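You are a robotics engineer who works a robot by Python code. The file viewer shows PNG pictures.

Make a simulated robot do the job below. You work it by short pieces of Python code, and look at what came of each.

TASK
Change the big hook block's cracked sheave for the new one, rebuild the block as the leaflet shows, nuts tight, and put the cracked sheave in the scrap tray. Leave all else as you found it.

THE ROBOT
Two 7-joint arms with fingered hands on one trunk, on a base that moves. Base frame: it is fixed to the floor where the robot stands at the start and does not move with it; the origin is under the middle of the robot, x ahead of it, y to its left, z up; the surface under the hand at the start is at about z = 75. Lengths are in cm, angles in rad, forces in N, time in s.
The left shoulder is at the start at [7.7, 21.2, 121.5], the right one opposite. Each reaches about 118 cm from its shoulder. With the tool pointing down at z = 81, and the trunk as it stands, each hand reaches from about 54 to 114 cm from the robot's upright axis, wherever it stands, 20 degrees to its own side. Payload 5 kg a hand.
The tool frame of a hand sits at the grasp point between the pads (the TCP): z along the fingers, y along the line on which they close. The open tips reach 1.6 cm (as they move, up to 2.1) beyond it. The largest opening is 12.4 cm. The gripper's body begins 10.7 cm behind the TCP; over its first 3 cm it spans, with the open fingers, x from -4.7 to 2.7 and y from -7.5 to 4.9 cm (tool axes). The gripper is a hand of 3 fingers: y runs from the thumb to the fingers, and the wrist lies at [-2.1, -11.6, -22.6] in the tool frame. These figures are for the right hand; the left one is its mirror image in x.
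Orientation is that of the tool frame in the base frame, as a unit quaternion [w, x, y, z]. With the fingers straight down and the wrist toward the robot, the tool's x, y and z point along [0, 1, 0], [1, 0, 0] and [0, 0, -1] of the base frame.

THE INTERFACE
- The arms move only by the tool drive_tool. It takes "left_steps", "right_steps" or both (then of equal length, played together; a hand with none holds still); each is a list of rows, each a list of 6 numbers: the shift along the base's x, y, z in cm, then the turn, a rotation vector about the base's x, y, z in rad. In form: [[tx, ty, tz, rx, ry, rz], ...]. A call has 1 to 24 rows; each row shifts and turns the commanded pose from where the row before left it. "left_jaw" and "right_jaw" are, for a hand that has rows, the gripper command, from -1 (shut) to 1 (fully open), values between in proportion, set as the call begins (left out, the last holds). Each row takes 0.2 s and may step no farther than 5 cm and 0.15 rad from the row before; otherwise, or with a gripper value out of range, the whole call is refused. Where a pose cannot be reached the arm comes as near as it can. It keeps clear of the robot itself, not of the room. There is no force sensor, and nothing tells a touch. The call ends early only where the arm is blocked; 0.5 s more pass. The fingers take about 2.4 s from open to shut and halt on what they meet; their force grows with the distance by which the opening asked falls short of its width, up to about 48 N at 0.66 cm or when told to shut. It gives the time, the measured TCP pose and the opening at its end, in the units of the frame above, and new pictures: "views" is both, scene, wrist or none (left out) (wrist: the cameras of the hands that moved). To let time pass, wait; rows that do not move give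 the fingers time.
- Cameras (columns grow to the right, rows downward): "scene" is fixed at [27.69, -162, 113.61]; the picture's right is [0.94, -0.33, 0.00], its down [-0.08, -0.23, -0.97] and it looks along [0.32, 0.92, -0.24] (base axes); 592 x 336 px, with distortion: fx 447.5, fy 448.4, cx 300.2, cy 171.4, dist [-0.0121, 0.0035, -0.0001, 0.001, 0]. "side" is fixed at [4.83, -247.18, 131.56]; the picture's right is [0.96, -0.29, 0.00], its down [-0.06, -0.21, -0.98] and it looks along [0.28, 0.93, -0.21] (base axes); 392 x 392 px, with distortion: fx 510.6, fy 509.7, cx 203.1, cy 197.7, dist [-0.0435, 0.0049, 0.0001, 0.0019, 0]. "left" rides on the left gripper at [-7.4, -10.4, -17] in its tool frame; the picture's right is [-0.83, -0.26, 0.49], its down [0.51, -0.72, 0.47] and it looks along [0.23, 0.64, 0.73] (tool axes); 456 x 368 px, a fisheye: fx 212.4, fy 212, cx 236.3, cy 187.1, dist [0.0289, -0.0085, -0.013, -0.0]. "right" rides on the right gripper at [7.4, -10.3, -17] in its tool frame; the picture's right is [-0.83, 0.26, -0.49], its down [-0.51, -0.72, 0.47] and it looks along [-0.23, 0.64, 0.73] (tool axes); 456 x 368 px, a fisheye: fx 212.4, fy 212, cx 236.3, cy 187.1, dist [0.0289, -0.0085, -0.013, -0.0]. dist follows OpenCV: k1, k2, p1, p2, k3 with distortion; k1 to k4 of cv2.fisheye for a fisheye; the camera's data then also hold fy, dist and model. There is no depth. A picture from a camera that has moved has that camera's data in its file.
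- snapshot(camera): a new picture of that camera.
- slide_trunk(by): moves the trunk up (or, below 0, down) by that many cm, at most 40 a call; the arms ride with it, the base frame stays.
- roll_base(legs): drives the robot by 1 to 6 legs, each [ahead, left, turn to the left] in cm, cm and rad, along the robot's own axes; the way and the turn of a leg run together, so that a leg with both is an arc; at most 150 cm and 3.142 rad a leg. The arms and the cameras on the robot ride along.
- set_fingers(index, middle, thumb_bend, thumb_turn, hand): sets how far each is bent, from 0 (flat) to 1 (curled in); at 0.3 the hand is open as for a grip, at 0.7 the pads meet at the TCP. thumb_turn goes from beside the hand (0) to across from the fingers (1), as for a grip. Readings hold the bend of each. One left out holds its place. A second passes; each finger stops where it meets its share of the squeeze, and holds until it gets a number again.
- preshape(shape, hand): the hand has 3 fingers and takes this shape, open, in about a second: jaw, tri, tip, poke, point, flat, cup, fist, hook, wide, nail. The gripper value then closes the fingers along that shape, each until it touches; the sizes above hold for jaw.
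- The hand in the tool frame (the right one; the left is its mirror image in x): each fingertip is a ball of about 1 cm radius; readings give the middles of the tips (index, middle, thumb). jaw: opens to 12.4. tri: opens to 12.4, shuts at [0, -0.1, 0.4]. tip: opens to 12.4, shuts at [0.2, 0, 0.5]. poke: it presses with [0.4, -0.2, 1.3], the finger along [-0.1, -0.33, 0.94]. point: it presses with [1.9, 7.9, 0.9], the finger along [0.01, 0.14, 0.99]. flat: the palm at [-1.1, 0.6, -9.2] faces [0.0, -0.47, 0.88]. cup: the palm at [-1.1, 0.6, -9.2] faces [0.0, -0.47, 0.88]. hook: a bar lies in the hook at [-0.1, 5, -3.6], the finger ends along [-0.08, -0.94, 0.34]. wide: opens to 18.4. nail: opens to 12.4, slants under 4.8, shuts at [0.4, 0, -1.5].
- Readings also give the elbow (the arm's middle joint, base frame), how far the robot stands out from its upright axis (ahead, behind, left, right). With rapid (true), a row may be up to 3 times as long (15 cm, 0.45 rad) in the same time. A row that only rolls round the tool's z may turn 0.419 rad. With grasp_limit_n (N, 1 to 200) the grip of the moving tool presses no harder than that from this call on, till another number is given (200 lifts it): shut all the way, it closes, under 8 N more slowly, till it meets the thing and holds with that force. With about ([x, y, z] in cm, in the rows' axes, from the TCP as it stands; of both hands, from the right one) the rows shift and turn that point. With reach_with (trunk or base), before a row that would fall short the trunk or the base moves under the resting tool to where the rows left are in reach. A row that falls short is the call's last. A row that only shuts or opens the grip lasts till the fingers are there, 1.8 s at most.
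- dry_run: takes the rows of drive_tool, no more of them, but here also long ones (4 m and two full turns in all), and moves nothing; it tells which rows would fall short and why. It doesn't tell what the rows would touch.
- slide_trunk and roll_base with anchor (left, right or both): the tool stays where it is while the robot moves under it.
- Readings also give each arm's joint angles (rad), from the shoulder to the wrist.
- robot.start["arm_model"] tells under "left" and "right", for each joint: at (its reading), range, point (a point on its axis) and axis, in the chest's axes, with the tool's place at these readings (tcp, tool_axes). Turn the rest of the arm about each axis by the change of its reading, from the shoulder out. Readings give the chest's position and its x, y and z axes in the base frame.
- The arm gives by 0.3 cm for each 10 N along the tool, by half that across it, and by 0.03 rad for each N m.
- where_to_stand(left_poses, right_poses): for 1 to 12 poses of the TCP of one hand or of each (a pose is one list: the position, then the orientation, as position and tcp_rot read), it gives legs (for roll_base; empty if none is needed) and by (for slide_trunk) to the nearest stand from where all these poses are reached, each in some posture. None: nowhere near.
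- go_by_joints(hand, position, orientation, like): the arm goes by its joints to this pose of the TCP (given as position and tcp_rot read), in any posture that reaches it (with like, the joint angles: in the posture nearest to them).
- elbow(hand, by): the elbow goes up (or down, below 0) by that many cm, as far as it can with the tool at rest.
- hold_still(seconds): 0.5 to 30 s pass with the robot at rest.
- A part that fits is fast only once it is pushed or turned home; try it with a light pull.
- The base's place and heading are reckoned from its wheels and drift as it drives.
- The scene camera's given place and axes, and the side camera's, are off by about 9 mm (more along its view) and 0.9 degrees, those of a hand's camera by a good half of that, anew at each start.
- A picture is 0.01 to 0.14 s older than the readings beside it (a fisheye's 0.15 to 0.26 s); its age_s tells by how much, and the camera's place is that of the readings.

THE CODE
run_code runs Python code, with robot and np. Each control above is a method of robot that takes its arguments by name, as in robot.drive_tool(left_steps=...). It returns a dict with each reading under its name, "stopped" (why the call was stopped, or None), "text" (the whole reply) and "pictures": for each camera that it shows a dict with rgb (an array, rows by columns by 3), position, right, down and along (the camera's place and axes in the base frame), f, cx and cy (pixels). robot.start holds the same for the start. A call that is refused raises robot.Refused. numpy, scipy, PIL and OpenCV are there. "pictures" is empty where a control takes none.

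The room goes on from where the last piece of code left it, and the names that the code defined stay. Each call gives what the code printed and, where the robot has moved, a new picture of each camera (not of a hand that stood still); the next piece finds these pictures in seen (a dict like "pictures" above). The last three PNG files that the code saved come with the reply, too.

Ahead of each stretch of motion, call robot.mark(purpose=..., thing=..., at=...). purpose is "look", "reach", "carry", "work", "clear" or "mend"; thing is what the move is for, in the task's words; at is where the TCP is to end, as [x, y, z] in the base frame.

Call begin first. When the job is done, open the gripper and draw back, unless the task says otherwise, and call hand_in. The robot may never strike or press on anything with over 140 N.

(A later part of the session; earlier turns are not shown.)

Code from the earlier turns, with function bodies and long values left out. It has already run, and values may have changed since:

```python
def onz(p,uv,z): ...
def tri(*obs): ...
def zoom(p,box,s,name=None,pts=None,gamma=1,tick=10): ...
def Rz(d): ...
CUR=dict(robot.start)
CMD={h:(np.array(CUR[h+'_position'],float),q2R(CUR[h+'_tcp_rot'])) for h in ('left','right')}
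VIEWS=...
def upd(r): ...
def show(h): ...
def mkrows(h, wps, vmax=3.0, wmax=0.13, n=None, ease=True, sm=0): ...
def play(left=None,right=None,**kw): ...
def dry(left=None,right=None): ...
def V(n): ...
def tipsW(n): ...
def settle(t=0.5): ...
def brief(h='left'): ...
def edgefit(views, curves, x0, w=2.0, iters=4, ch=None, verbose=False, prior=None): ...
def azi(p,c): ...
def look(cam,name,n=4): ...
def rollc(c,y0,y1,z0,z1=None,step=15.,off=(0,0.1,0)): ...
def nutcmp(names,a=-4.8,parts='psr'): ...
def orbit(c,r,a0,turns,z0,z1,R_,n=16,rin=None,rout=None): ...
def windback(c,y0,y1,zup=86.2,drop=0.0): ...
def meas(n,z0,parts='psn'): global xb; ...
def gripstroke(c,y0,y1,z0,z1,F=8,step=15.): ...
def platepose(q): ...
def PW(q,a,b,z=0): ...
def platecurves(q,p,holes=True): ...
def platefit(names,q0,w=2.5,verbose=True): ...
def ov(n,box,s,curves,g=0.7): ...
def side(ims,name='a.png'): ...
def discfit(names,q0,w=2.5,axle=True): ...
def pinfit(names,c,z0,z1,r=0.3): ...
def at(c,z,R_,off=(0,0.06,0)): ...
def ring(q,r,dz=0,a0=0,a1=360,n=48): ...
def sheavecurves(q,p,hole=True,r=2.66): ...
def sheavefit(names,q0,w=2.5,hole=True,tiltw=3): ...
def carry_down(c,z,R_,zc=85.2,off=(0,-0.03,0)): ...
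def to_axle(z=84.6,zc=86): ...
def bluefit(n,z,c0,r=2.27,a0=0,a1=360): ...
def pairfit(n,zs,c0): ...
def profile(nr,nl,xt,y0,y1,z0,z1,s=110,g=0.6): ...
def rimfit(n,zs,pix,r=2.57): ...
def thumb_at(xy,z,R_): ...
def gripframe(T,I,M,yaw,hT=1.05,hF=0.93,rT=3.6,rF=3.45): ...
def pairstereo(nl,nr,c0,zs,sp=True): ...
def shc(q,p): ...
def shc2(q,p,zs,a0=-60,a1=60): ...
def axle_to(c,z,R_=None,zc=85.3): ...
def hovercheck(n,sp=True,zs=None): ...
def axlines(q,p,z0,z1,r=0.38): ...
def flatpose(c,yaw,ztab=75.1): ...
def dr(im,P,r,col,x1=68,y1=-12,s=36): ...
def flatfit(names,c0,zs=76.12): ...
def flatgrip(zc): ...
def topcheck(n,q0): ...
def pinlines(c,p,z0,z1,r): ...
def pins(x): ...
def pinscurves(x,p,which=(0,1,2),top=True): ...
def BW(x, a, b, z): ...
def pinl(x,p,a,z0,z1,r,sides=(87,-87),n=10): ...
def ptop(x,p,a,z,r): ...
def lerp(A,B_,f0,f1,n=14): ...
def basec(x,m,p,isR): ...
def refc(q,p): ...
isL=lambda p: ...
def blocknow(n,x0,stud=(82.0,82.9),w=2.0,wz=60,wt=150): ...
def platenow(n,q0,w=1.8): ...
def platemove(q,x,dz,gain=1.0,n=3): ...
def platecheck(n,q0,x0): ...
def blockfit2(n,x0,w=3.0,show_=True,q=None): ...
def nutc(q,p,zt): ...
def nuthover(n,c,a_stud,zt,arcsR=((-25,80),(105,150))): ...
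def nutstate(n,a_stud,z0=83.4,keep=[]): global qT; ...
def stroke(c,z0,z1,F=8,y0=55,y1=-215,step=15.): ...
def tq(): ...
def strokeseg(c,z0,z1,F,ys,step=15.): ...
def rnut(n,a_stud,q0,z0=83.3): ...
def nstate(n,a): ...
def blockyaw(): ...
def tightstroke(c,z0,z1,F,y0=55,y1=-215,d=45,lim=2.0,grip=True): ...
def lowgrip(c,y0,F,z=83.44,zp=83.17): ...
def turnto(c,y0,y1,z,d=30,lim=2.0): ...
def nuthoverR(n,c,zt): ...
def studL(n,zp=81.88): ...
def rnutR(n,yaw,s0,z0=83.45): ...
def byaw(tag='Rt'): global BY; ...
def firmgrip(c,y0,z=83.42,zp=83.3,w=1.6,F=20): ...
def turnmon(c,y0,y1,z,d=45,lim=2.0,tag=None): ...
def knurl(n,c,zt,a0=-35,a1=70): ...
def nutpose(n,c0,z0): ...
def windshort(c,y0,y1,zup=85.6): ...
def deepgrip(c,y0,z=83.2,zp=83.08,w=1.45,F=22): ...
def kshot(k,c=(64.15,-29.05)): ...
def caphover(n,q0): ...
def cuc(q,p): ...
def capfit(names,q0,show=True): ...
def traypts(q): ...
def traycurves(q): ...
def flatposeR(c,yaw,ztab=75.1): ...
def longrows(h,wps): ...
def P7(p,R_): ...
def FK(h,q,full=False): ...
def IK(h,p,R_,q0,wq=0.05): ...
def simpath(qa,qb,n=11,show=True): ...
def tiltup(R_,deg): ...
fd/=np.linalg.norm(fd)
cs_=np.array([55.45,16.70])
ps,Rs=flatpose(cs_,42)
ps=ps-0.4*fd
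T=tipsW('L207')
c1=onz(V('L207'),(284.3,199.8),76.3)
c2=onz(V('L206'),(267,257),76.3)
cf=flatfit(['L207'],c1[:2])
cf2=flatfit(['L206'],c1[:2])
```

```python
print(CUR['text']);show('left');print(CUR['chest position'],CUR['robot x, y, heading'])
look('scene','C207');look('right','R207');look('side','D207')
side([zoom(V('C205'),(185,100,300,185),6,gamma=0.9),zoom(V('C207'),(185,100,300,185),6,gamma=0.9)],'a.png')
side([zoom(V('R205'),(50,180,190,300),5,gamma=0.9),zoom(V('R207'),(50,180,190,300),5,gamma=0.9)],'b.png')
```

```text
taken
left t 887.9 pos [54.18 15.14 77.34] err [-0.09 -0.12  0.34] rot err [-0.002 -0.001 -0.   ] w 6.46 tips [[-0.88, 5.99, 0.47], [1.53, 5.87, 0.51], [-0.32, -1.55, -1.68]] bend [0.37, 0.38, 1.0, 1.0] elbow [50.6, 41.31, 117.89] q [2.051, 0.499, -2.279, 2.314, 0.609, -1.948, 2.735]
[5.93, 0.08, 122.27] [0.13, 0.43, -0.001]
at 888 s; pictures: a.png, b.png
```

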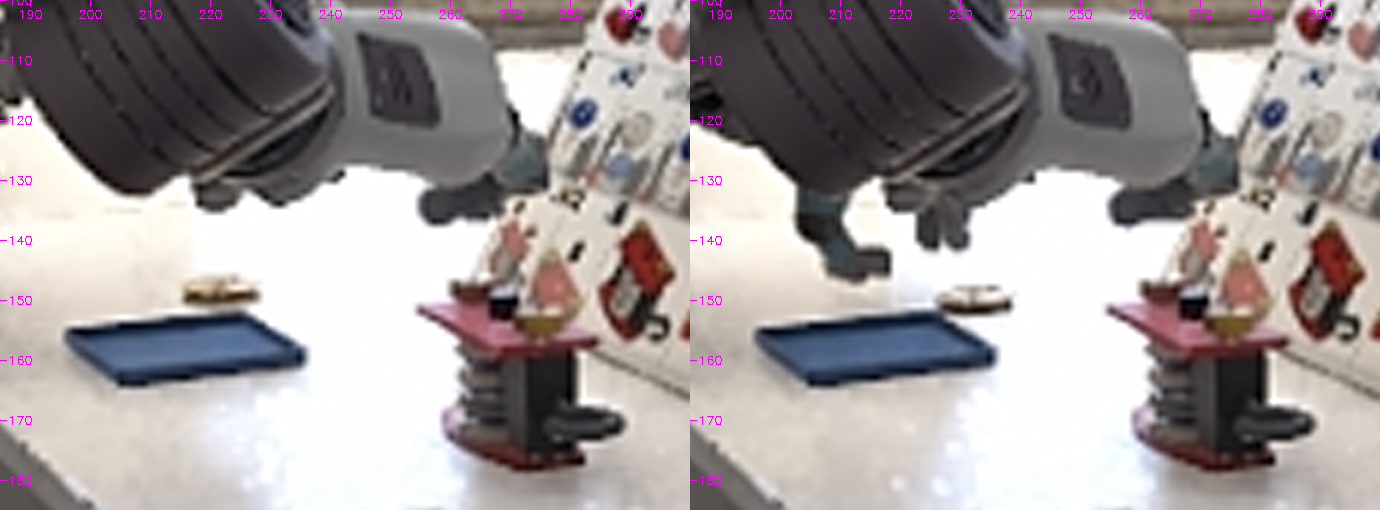

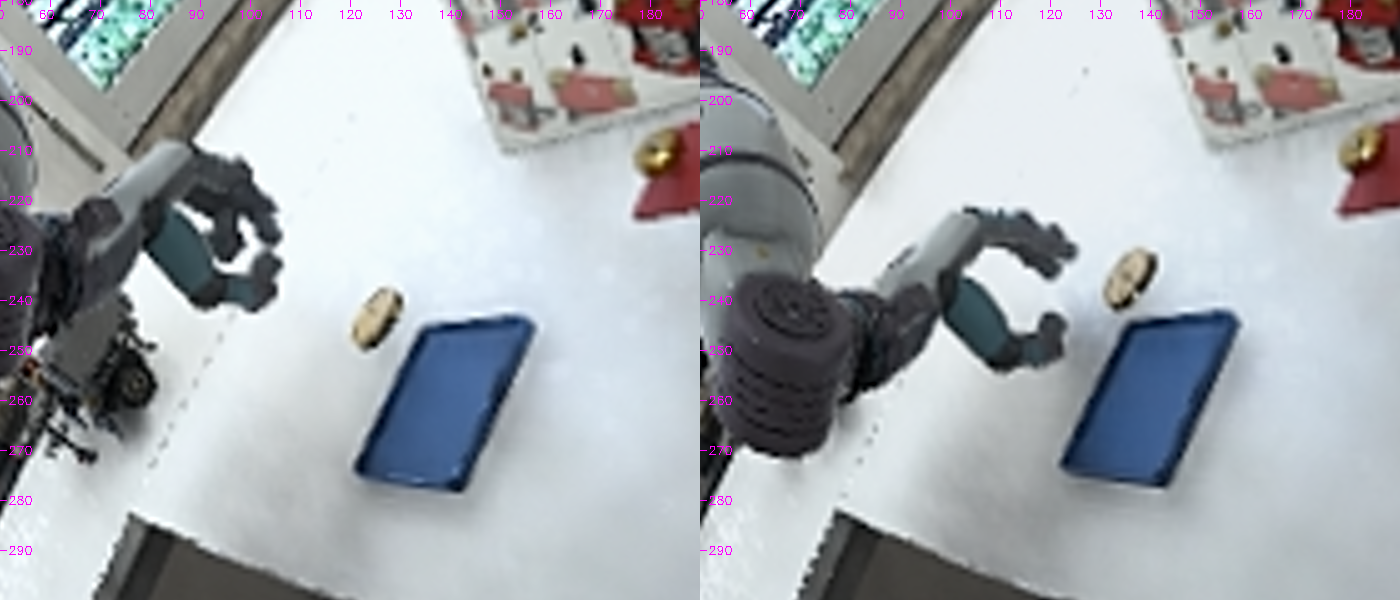

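```python
cs_=np.array([59.0,12.22]);YAW=20
ps,Rs=flatpose(cs_,YAW);fd=Rs[:,1].copy();fd[2]=0;fd/=np.linalg.norm(fd);ps=ps-0.4*fd
p0,R0=CMD['left'];tg=np.r_[ps[:2]+[0.05,0.1],76.9]
seq=mkrows('left',[((p0+tg)/2+[0,0,1.2],Rz((YAW-42)/2)@R0),(tg,Rs)],n=7,sm=1)
c0=CMD['left'];dry(left=seq+[(np.r_[tg[:2],74.8],Rs)]+[(np.r_[tg[:2],z],Rs) for z in(79,83,87,90)])
print(tg,fd)
```

```text
every row is in reach
left fingertips at the last pose, as now bent (base frame): [[63.1, 12.3, 91.6], [62.2, 14.5, 91.5], [55.5, 10.2, 91.5]]
[57.37468503 11.33167782 76.9       ] [0.93819872 0.34609703 0.        ]
at 888 s; pictures: scene, side
```

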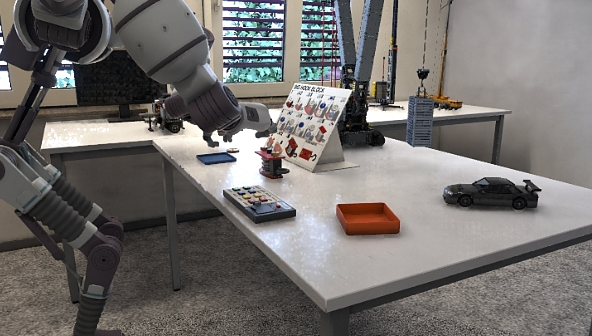

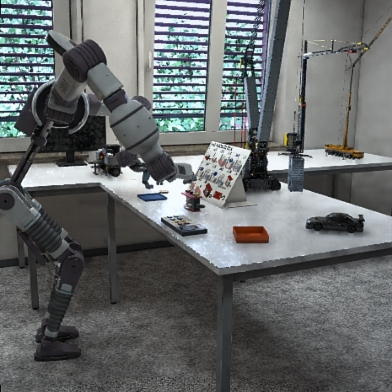

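```python
robot.mark(purpose='mend',thing='cracked sheave',at=[float(x) for x in tg])
play(left=seq);settle();brief()
look('left','L208');cf=flatfit(['L208'],cs_);print(cf);T=tipsW('L208');print(T.round(2),np.linalg.norm(T[:,:2]-cf,axis=1).round(2),VIEWS['L208']['tp'])
side([ov('L208',(180,150,300,270),7,[ring(np.r_[cf,76.12,0,0],2.62,0)],0.7)],'a.png')
```

```text
left t 890.3 cmd [57.37 11.33 76.9 ] err [-0.07 -0.07  0.36] rot [-0.002  0.002  0.   ] w 6.46 tips [[-0.88, 5.99, 0.47], [1.53, 5.87, 0.51], [-0.32, -1.55, -1.68]]
med res 0.15 n 14
[58.94985004 12.2431363 ]
[[63.13 12.36 78.54]
 [62.22 14.6  78.4 ]
 [55.56 10.25 78.34]] [4.18 4.03 3.93] [57.32862492 11.18471365 77.18455473]
at 890 s; pictures: scene, left, side, a.png
```

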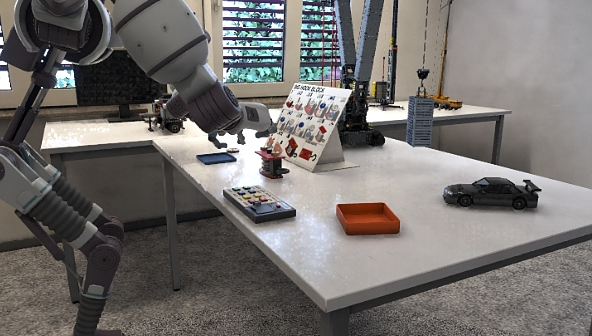

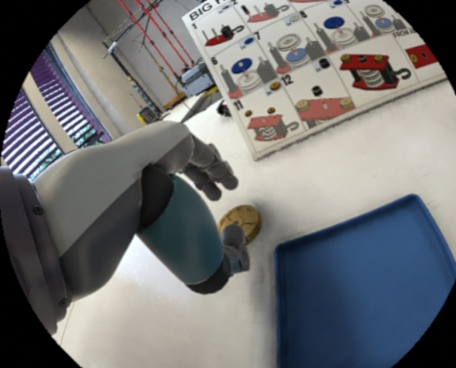

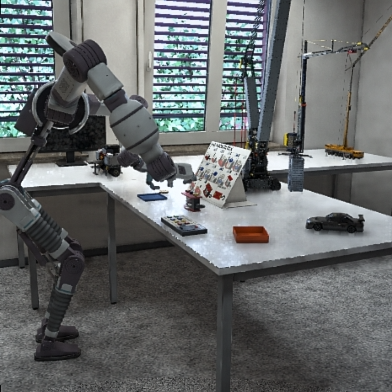

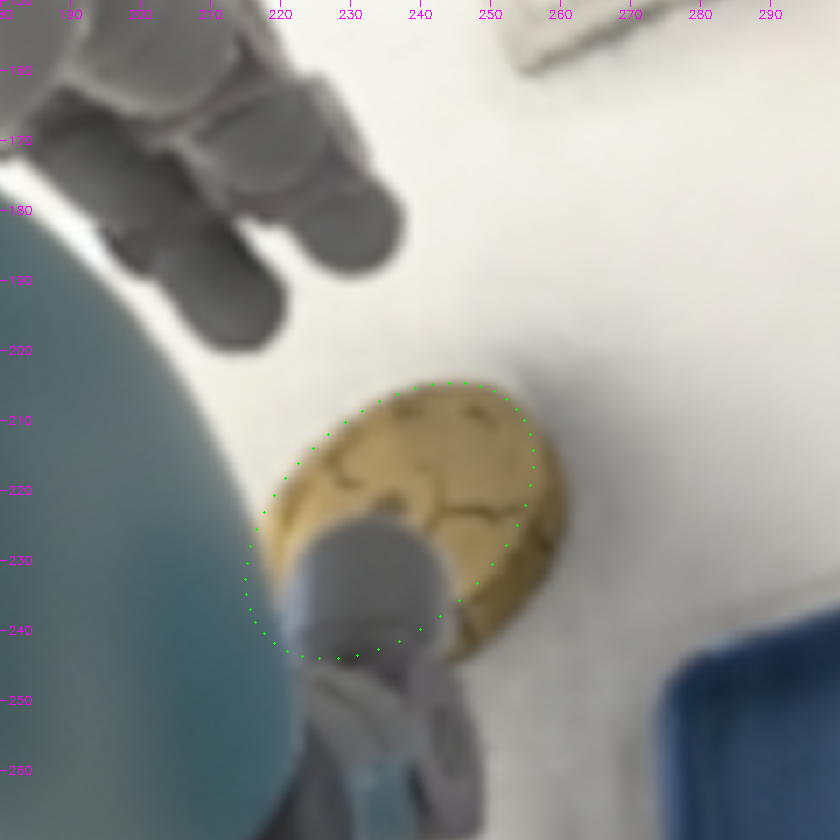

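```python
robot.mark(purpose='reach',thing='cracked sheave',at=[float(tg[0]),float(tg[1]),75.15])
flatgrip(75.35)
look('left','L209');T=tipsW('L209');print(T.round(2),VIEWS['L209']['tp'])
side([zoom(V('L209'),(190,160,280,270),6.5,gamma=0.7),zoom(V('L131'),(190,160,280,270),6.5,gamma=0.7)],'a.png')
```

```text
left t 891.5 cmd [57.37 11.33 75.35] err [-0.05 -0.08  0.29] rot [-0.002  0.002  0.   ] w 6.46 tips [[-0.88, 5.99, 0.47], [1.53, 5.87, 0.51], [-0.32, -1.55, -1.68]]
left t 892.8 cmd [57.37 11.33 75.35] err [-0.06 -0.08  0.31] rot [-0.002  0.002  0.   ] w 5.24 tips [[-0.95, 4.77, 0.59], [1.54, 4.81, 0.48], [-0.32, -1.55, -1.68]]
left t 893.6 cmd [57.37 11.33 75.35] err [ 0.02 -0.19  0.34] rot [-0.     0.    -0.001] w 4.66 tips [[-0.78, 4.2, 0.62], [1.58, 4.41, 0.55], [-0.32, -1.49, -1.68]]
left t 894.5 cmd [57.37 11.33 74.85] err [-0.02 -0.21  0.64] rot [-0.005 -0.001 -0.003] w 4.67 tips [[-0.78, 4.2, 0.62], [1.61, 4.46, 0.51], [-0.26, -1.47, -1.75]]
left t 895.3 cmd [57.37 11.33 74.85] err [ 0.03 -0.2   0.67] rot [-0.005 -0.001 -0.003] w 4.61 tips [[-0.92, 4.06, 0.63], [1.61, 4.33, 0.54], [-0.26, -1.47, -1.75]]
[[61.48 11.6  76.09]
 [60.85 14.06 76.18]
 [55.61 10.23 76.7 ]] [57.34646165 11.08567008 75.45610014]
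at 895 s; pictures: scene, left, side, a.png
```

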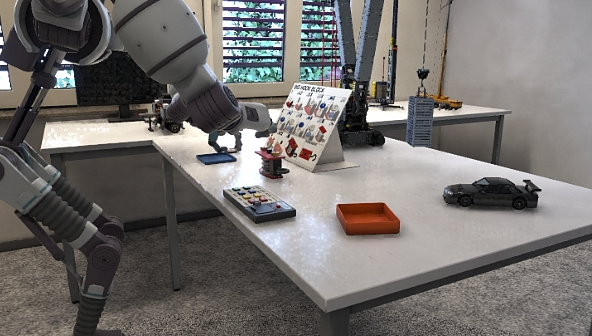

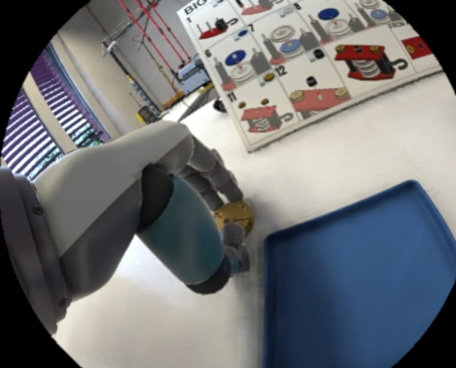

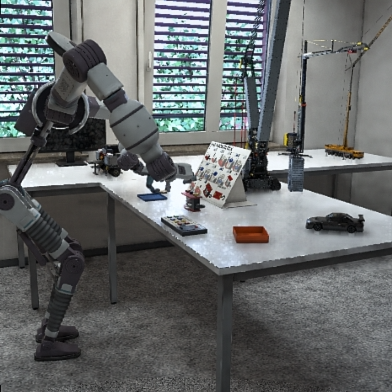

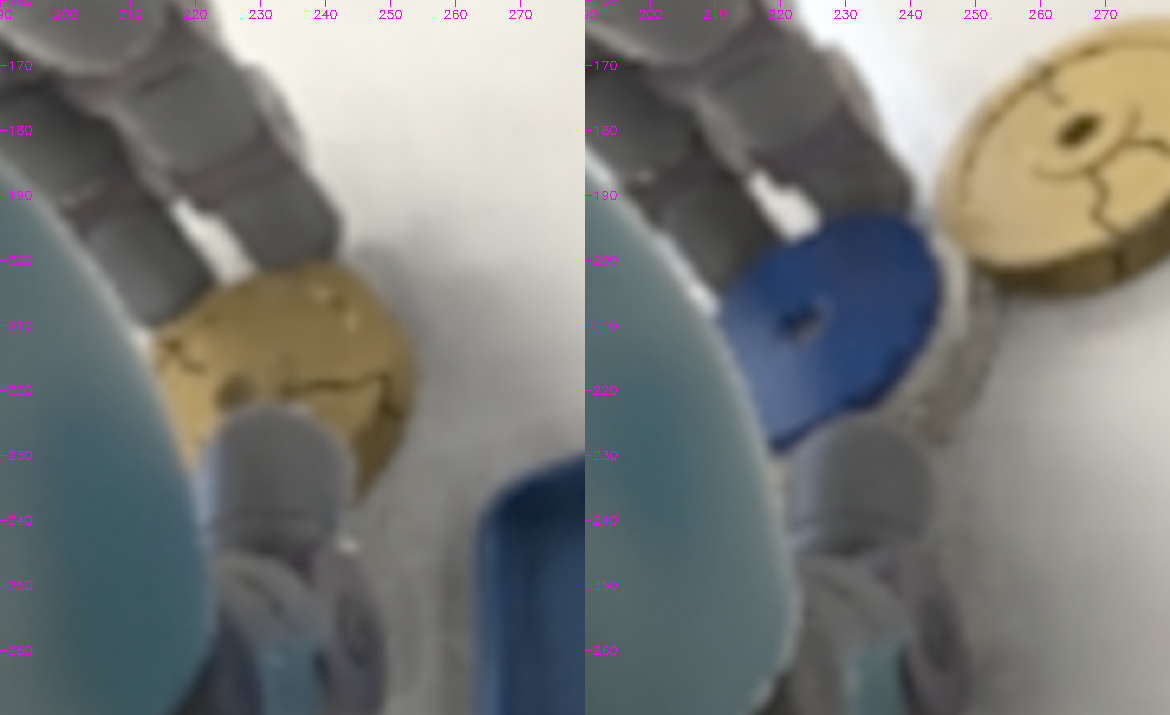

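```python
robot.mark(purpose='mend',thing='cracked sheave',at=[57.0,11.0,75.8])
p0,R0=CMD['left']
play(left=mkrows('left',[(np.r_[p0[:2],75.5],R0)],n=2),grasp_limit_n=9)
upd(robot.set_fingers(index=0.37,middle=0.38,hand='left'));brief()
look('left','L210');h0=onz(V('L210'),(227,221),76.12);cf=flatfit(['L210'],h0);print(h0,cf);T=tipsW('L210');print(T.round(2),np.linalg.norm(T[:,:2]-cf,axis=1).round(2),VIEWS['L210']['tp'])
qf=edgefit([V('L210')],lambda q,p:[ring([q[0],q[1],76.12,0,0],2.62,0,azi(p,np.r_[q,76])+110,azi(p,np.r_[q,76])+240,24),ring([q[0],q[1],75.12,0,0],2.62,0,azi(p,np.r_[q,76])+40,azi(p,np.r_[q,76])+85,8)],cf,w=2.5,iters=6,verbose=True);print(qf)
side([ov('L210',(190,160,280,270),7,[ring(np.r_[cf,76.12,0,0],2.62,0),ring(np.r_[cf,76.12,0,0],0.41,0,n=12)],0.7)],'a.png')
```

```text
left t 897.5 cmd [57.37 11.33 75.5 ] err [-0.05 -0.21  0.32] rot [-0.002  0.002 -0.003] w 5.99 tips [[-0.78, 5.48, 0.63], [1.69, 5.71, 0.58], [-0.21, -1.61, -1.73]]
med res 0.10 n 10
[58.18256621 12.0970049  76.12      ] [58.07295768 12.26217893]
[[62.63 12.24 76.86]
 [61.99 14.63 76.91]
 [55.4  10.27 77.  ]] [4.55 4.58 3.34] [57.26796295 11.12482464 75.81789851]
med res 0.16 n 22
[57.59891347 11.78937471]
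at 897 s; pictures: scene, left, side, a.png
```

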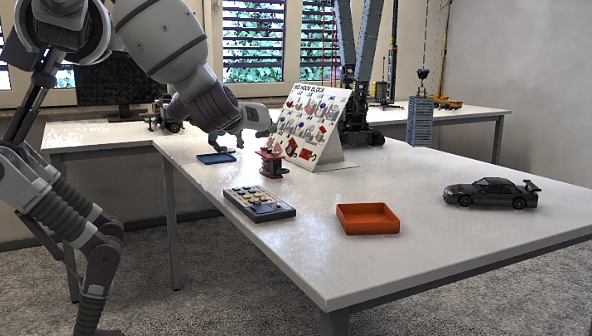

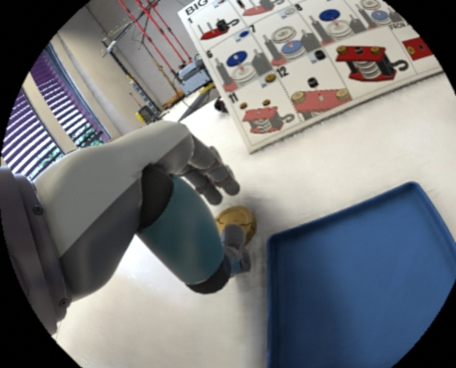

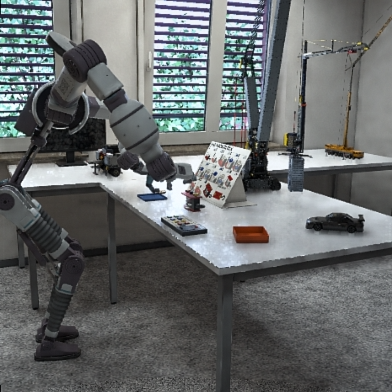

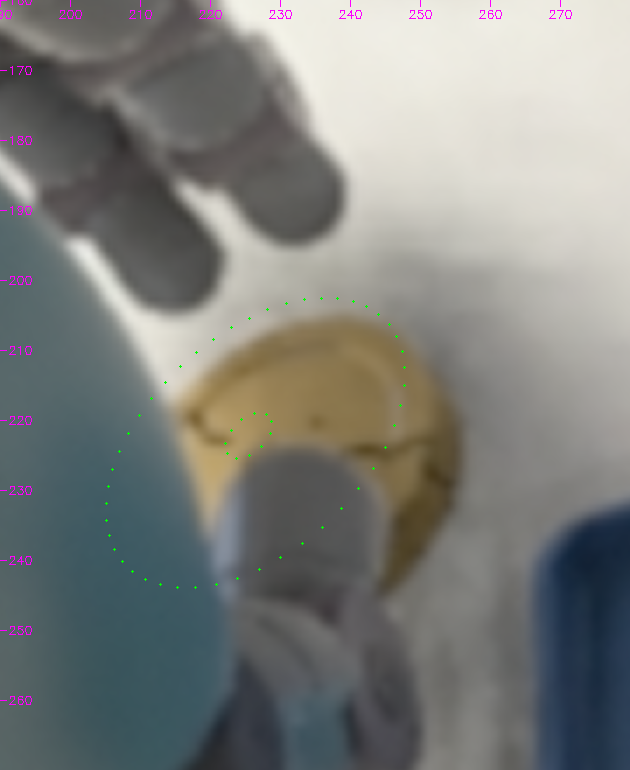

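```python
def rimfit(n,c0):
    return edgefit([V(n)],lambda q,p:[ring([q[0],q[1],76.12,0,0],2.62,0,azi(p,np.r_[q,76])+110,azi(p,np.r_[q,76])+225,24),ring([q[0],q[1],75.12,0,0],2.62,0,azi(p,np.r_[q,76])+45,azi(p,np.r_[q,76])+85,8)],c0,w=2.5,iters=7,verbose=True)
qf=rimfit('L210',qf);q8=rimfit('L208',cs_);print(qf,q8)
side([ov('L210',(200,180,270,260),9,[ring(np.r_[qf,76.12,0,0],2.62,0),ring(np.r_[qf,75.12,0,0],2.62,0)],0.7),ov('L208',(200,180,270,260),9,[ring(np.r_[q8,76.12,0,0],2.62,0),ring(np.r_[q8,75.12,0,0],2.62,0)],0.7)],'a.png')
```

```text
med res 0.16 n 24
med res 0.14 n 31
[57.58635368 11.79379073] [58.99689963 12.15540501]
at 897 s; pictures: a.png
```

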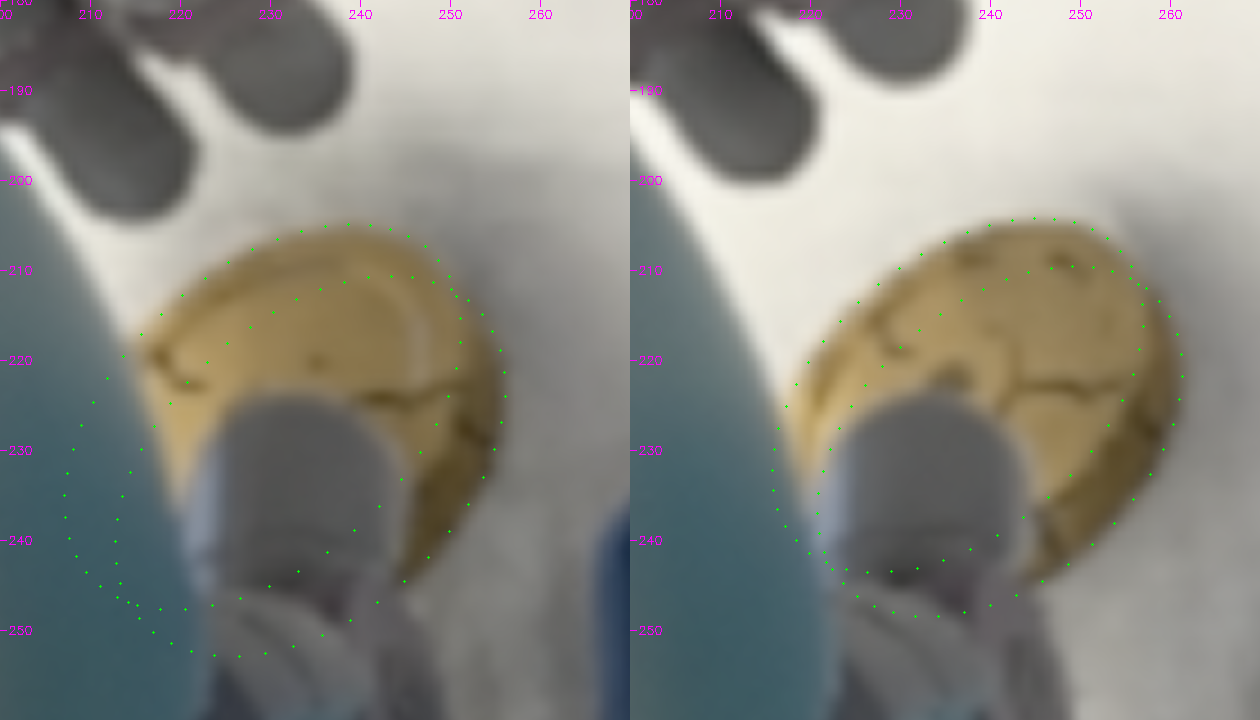

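```python
tg=np.array([55.96,11.0,74.9]);robot.mark(purpose='mend',thing='cracked sheave',at=[55.96,10.9,75.15])
p0,R0=CMD['left']
play(left=mkrows('left',[(p0+[-0.15,-0.03,0.45],R0),(np.r_[tg[:2],75.95],R0),(tg,R0)],n=9),grasp_limit_n=4);settle();brief()
look('left','L211');qf=rimfit('L211',qf);T=tipsW('L211');print(qf,T.round(2),np.linalg.norm(T[:,:2]-qf,axis=1).round(2),VIEWS['L211']['tp'])
side([ov('L211',(190,160,280,270),7,[ring(np.r_[qf,76.12,0,0],2.62,0)],0.7)],'a.png')
```

```text
left t 900.3 cmd [55.96 11.   74.9 ] err [-0.07 -0.18  0.15] rot [-0.002  0.002 -0.003] w 7.33 tips [[-0.92, 6.86, 0.52], [1.46, 5.95, 0.49], [-0.21, -1.61, -1.73]]
med res 0.12 n 26
[57.27898486 11.76854965] [[62.52 12.22 76.65]
 [60.9  14.16 76.35]
 [54.04  9.94 76.26]] [5.26 4.34 3.72] [55.91156036 10.79439726 75.08382119]
at 900 s; pictures: scene, left, side, a.png
```

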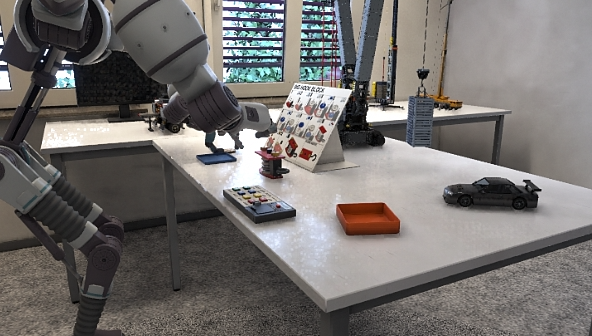

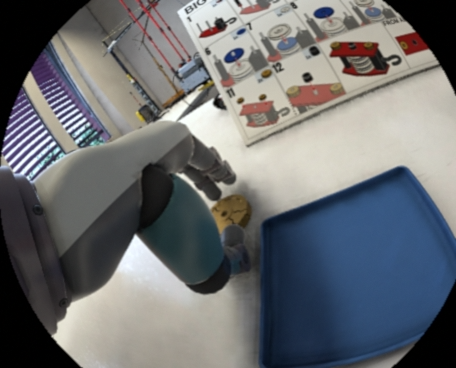

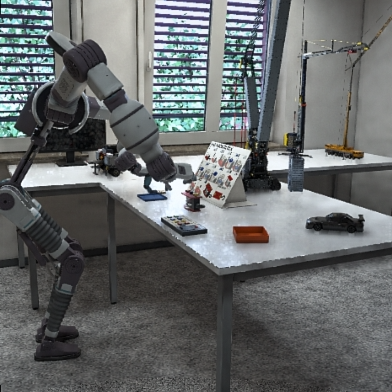

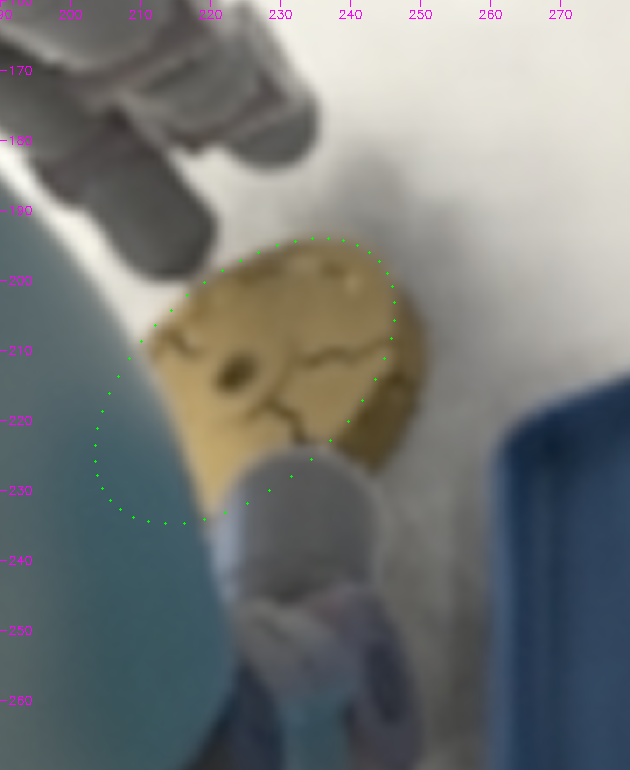

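```python
robot.mark(purpose='reach',thing='cracked sheave',at=[55.96,10.9,75.1])
upd(robot.set_fingers(index=0.55,middle=0.55,hand='left'));brief()
settle(1.2);brief();print(CUR['left_bend'])
look('left','L212');T=tipsW('L212');print(T.round(2),VIEWS['L212']['tp'])
side([zoom(V('L212'),(190,160,280,270),6.5,gamma=0.7),zoom(V('L131'),(190,160,280,270),6.5,gamma=0.7)],'a.png')
```

```text
left t 901.6 cmd [55.96 11.   74.9 ] err [-0.06 -0.17  0.18] rot [-0.001 -0.001 -0.003] w 6.28 tips [[-0.93, 5.65, 0.69], [1.58, 5.01, 0.54], [-0.31, -1.67, -1.7]]
left t 902.8 cmd [55.96 11.   74.9 ] err [-0.08 -0.27  0.41] rot [-0.001 -0.001 -0.003] w 5.82 tips [[-0.88, 5.15, 0.82], [1.59, 4.87, 0.47], [-0.26, -1.68, -1.58]]
[0.4, 0.45, 0.5, 1.0]
[[61.05 11.67 76.03]
 [59.87 13.88 76.21]
 [54.03  9.83 76.26]] [55.90674809 10.74646295 75.24505098]
at 903 s; pictures: scene, left, side, a.png
```

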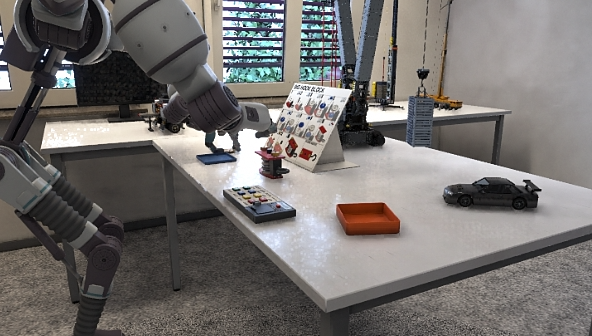

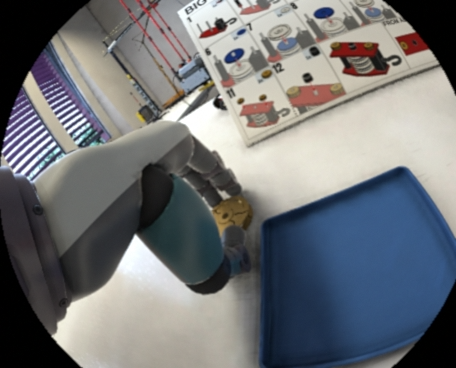

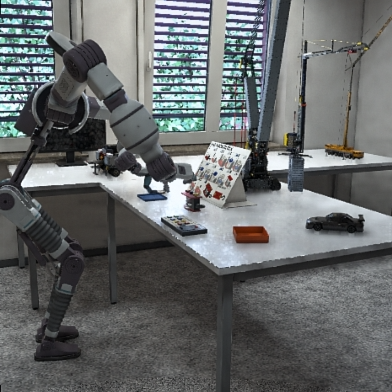

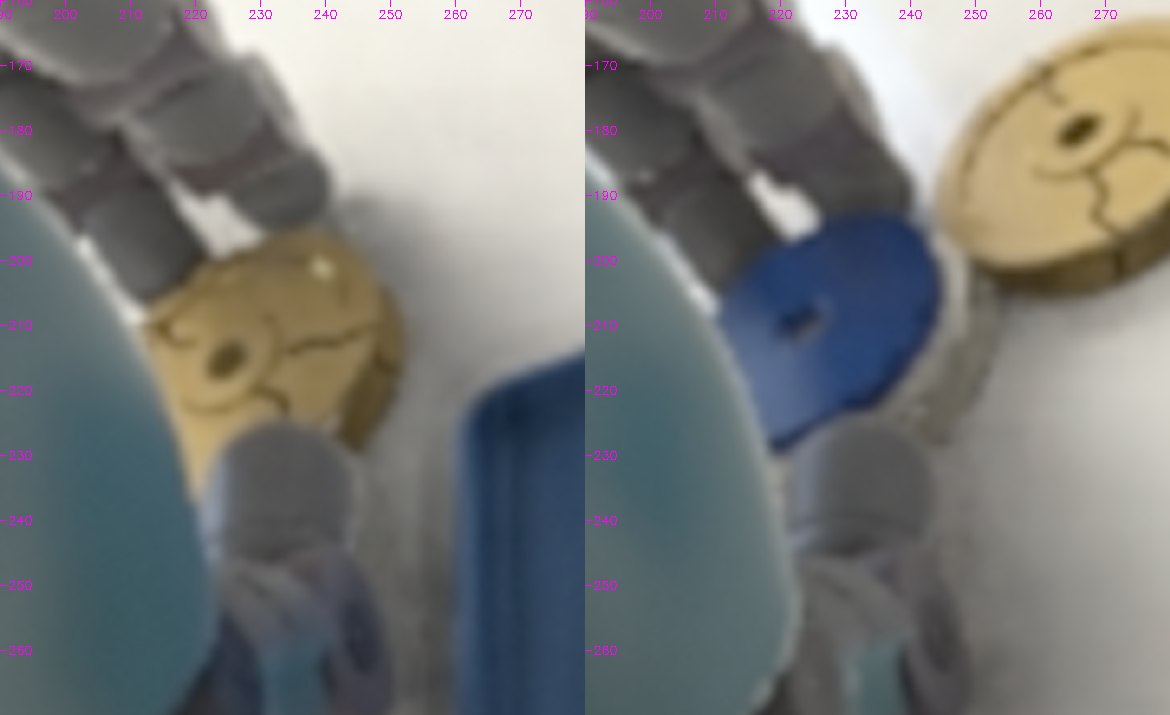

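```python
play(left=mkrows('left',[(np.r_[tg[:2],74.8],R0)],n=1),grasp_limit_n=9);brief()
upd(robot.set_fingers(index=0.55,middle=0.55,hand='left'));brief();settle(0.5);brief();print(CUR['left_bend'])
look('left','L213');T=tipsW('L213');qf=rimfit('L213',qf);print(T.round(2),VIEWS['L213']['tp'],np.linalg.norm(T[:,:2]-qf,axis=1).round(2))
side([zoom(V('L213'),(190,160,280,270),6.5,gamma=0.7),zoom(V('L149'),(190,160,280,270),6.5,gamma=0.7)],'a.png')
```

```text
left t 903.4 cmd [55.96 11.   74.8 ] err [-0.08 -0.27  0.51] rot [-0.001 -0.001 -0.003] w 5.52 tips [[-0.95, 4.9, 0.81], [1.59, 4.87, 0.47], [-0.26, -1.68, -1.58]]
left t 904.3 cmd [55.96 11.   74.8 ] err [-0.07 -0.26  0.55] rot [ 0.001 -0.002 -0.003] w 5.18 tips [[-0.87, 4.51, 0.8], [1.64, 4.65, 0.48], [-0.26, -1.68, -1.58]]
left t 904.8 cmd [55.96 11.   74.8 ] err [-0.07 -0.27  0.56] rot [-0.001 -0.001 -0.001] w 5.18 tips [[-0.87, 4.51, 0.8], [1.64, 4.65, 0.48], [-0.26, -1.68, -1.58]]
[0.46, 0.46, 0.5, 1.0]
med res 0.27 n 26
[[60.51 11.42 75.89]
 [59.7  13.81 76.17]
 [54.07  9.78 76.29]] [55.94706213 10.69454179 75.27894881] [3.42 3.43 3.52]
at 905 s; pictures: scene, left, side, a.png
```

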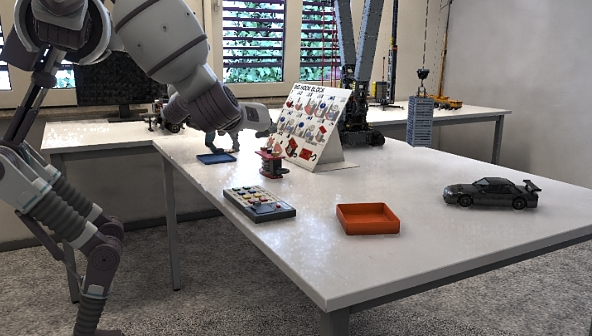

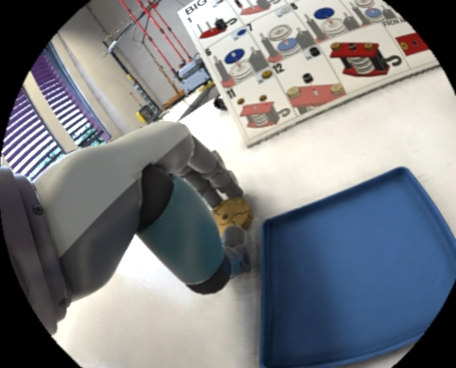

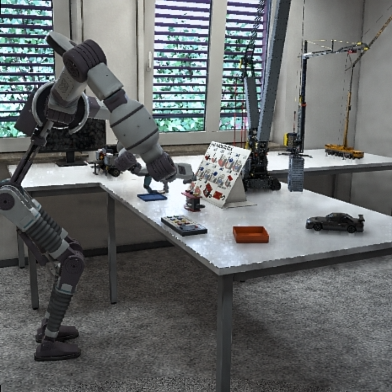

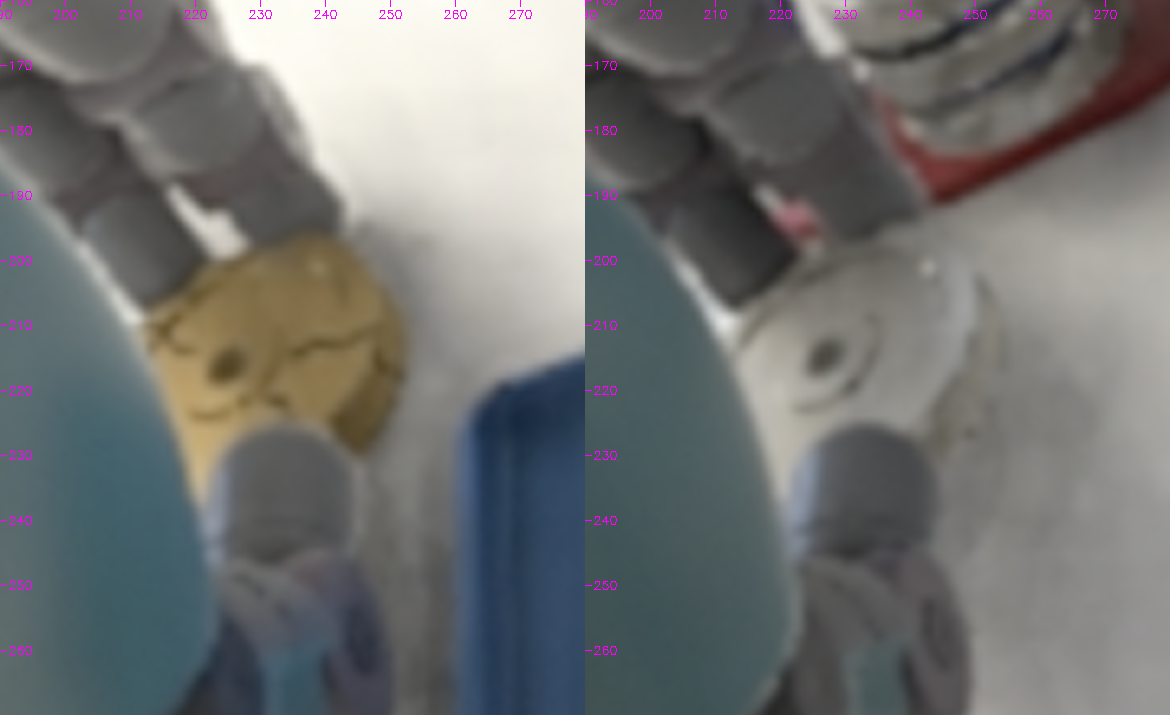

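```python
robot.mark(purpose='carry',thing='cracked sheave',at=[55.96,10.9,77.3])
play(left=mkrows('left',[(np.r_[tg[:2],77.0],R0)],n=7));settle();brief()
look('left','L214');look('right','R214')
side([zoom(V('L214'),(190,160,280,270),6.5,gamma=0.7),zoom(V('R214'),(95,205,165,270),10,gamma=0.9)],'a.png')
```

```text
left t 907.1 cmd [55.96 11.   77.  ] err [-0.22 -0.29  0.26] rot [-0.004  0.003 -0.   ] w 5.12 tips [[-0.88, 4.42, 0.73], [1.64, 4.65, 0.48], [-0.27, -1.75, -1.62]]
at 907 s; pictures: scene, left, side, a.png
```

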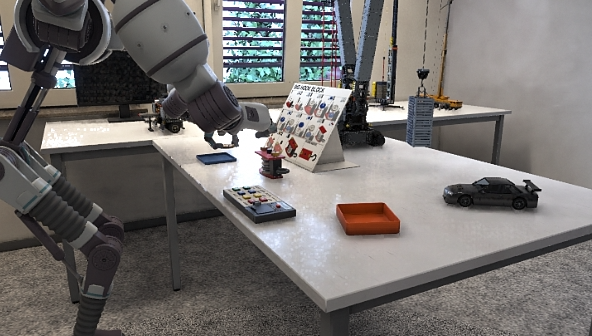

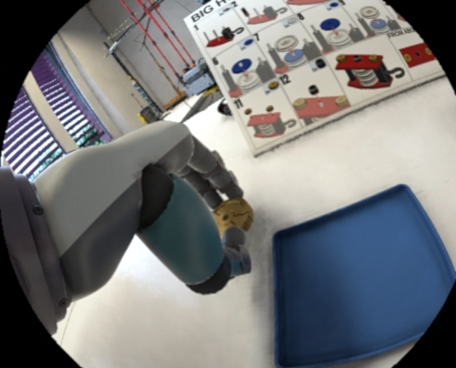

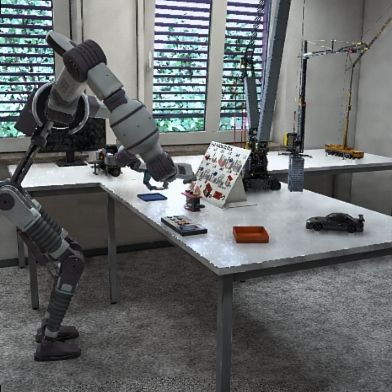

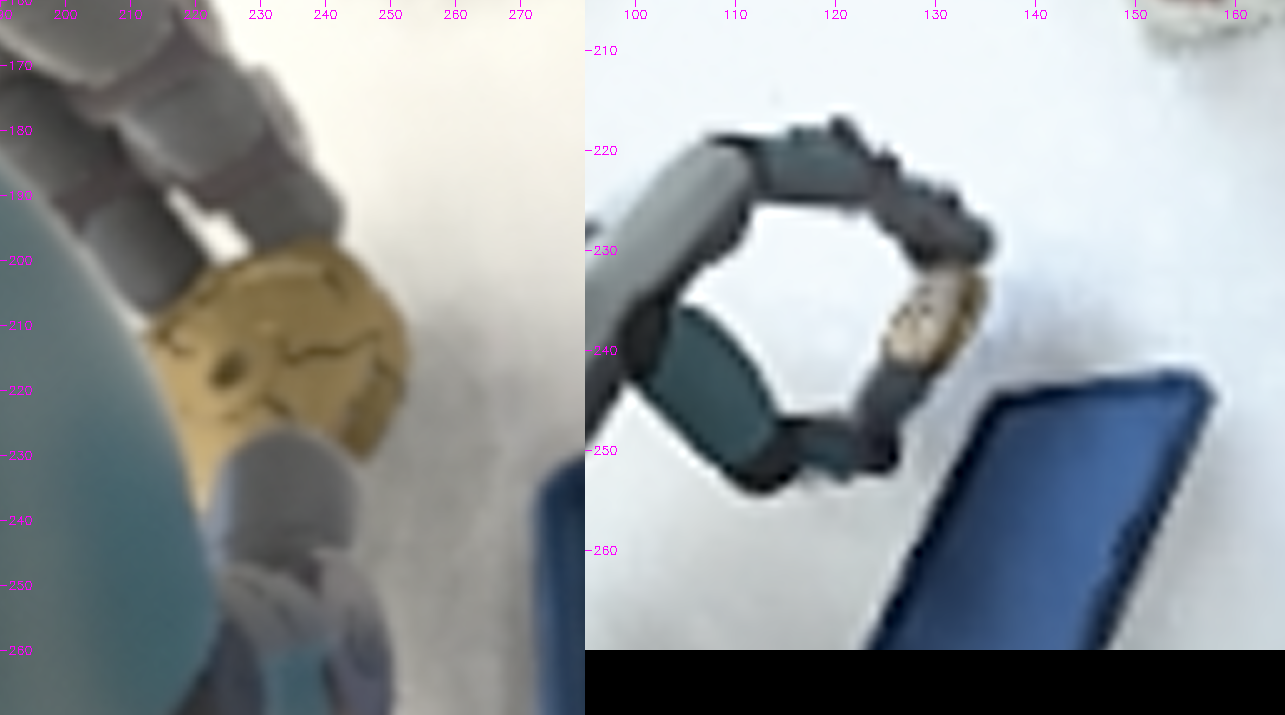

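```python
robot.mark(purpose='carry',thing='cracked sheave',at=[55,-35,86.3])
p0,R0=CMD['left'];R1=Rz(-15)@R0
seq=mkrows('left',[(p0+[0,-0.3,3],R0),((55.5,6.5,86.0),R1)],vmax=1.8,sm=1)
dry(left=seq);play(left=seq);brief()
if CUR['left_grip_width']>4.9:
    b0=np.array(CUR['robot x, y, heading']);r=upd(robot.roll_base(legs=[[0,-42,0]]));print(r['text'])
```

```text
every row is in reach
left fingertips at the last pose, as now bent (base frame): [[59.9, 5.8, 86.9], [59.9, 8.3, 87.2], [53.2, 5.9, 87.3]]
left t 908.9 cmd [55.5  6.5 86. ] err [-0.2  -0.14  0.23] rot [-0.001 -0.    -0.002] w 5.12 tips [[-0.88, 4.42, 0.73], [1.64, 4.65, 0.48], [-0.35, -1.83, -1.48]]
t: 913.0
left_position: [55.59, -35.62, 86.25]
left_tcp_rot: [0.112, 0.662, 0.734, 0.102]
left_grip_width: 5.12
left_shape: fingers
left_bend: [0.46, 0.46, 0.5, 1.0]
left_fingertips: [[-0.88, 4.42, 0.73], [1.64, 4.65, 0.48], [-0.35, -1.83, -1.48]]
left_joint angles: [2.178, 0.611, -2.196, 2.482, 0.311, -1.651, 2.178]
left_elbow: [48.13, 4.42, 123.09]
right_position: [51.16, -92.11, 94.08]
right_tcp_rot: [-0.389, 0.571, 0.634, 0.348]
right_grip_width: 7.46
right_shape: jaw
right_bend: [0.46, 0.46, 0.46, 1.0]
right_fingertips: [[0.9, 4.7, 0.52], [-1.62, 4.67, 0.51], [0.07, -4.8, 0.35]]
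right_joint angles: [0.227, 2.028, -0.691, 1.787, 0.651, 1.011, 1.888]
right_elbow: [17.11, -107.45, 138.56]
trunk travel left (down, up): [-40.6, 15.8]
robot x, y, heading: [0.12, -42.56, 0.018]
stands out: [62.5, 26.9, 55.2, 80.7]
chest position: [6.4, -42.83, 122.13]
chest axes: [[0.8719, 0.0159, -0.4894], [-0.0175, 0.9998, 0.0013], [0.4893, 0.0074, 0.8721]]
at 913 s; pictures: scene, right, left, side
```

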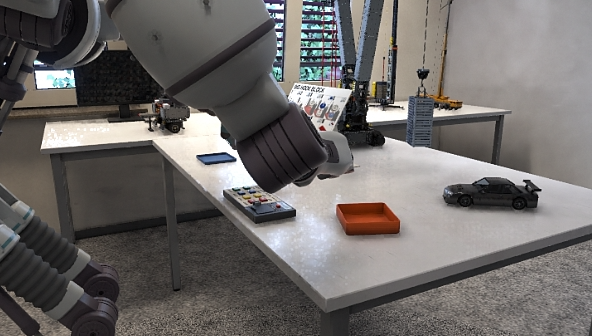

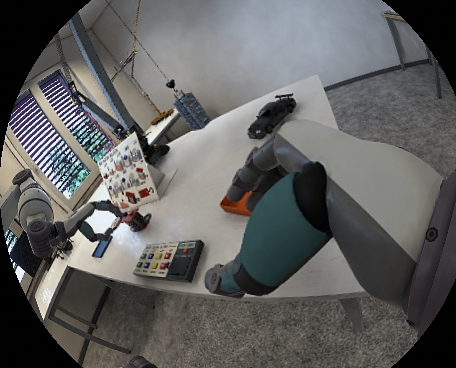

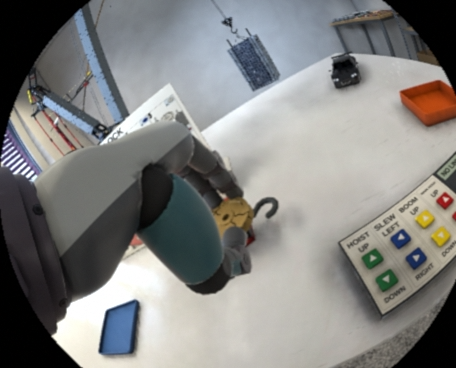

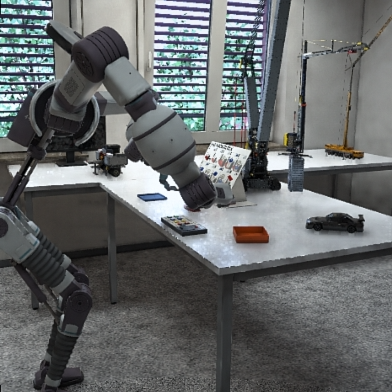

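```python
b1=np.array(CUR['robot x, y, heading']);dR=Rz(np.degrees(b1[2]-b0[2]))
for h in CMD:
    p,R_=CMD[h];CMD[h]=(dR@(p-np.r_[b0[:2],0])+np.r_[b1[:2],0],dR@R_)
brief('left');brief('right')
look('left','L215');look('scene','C215');look('right','R215')
l=V('L215');q=[72.8,-76.2,np.radians(-14),11.8,3.1]
side([ov('L215',(385,65,456,140),10,traycurves(q),0.8),ov('C215',(325,185,410,250),9,traycurves(q),0.8)],'a.png')
```

```text
left t 913.0 cmd [ 55.36 -35.44  86.  ] err [ 0.23 -0.18  0.25] rot [-0.002  0.001 -0.004] w 5.12 tips [[-0.88, 4.42, 0.73], [1.64, 4.65, 0.48], [-0.35, -1.83, -1.48]]
right t 913.0 cmd [ 50.94 -92.03  94.  ] err [ 0.22 -0.08  0.08] rot [-0.002  0.003  0.   ] w 7.46 tips [[0.9, 4.7, 0.52], [-1.62, 4.67, 0.51], [0.07, -4.8, 0.35]]
at 913 s; pictures: a.png
```

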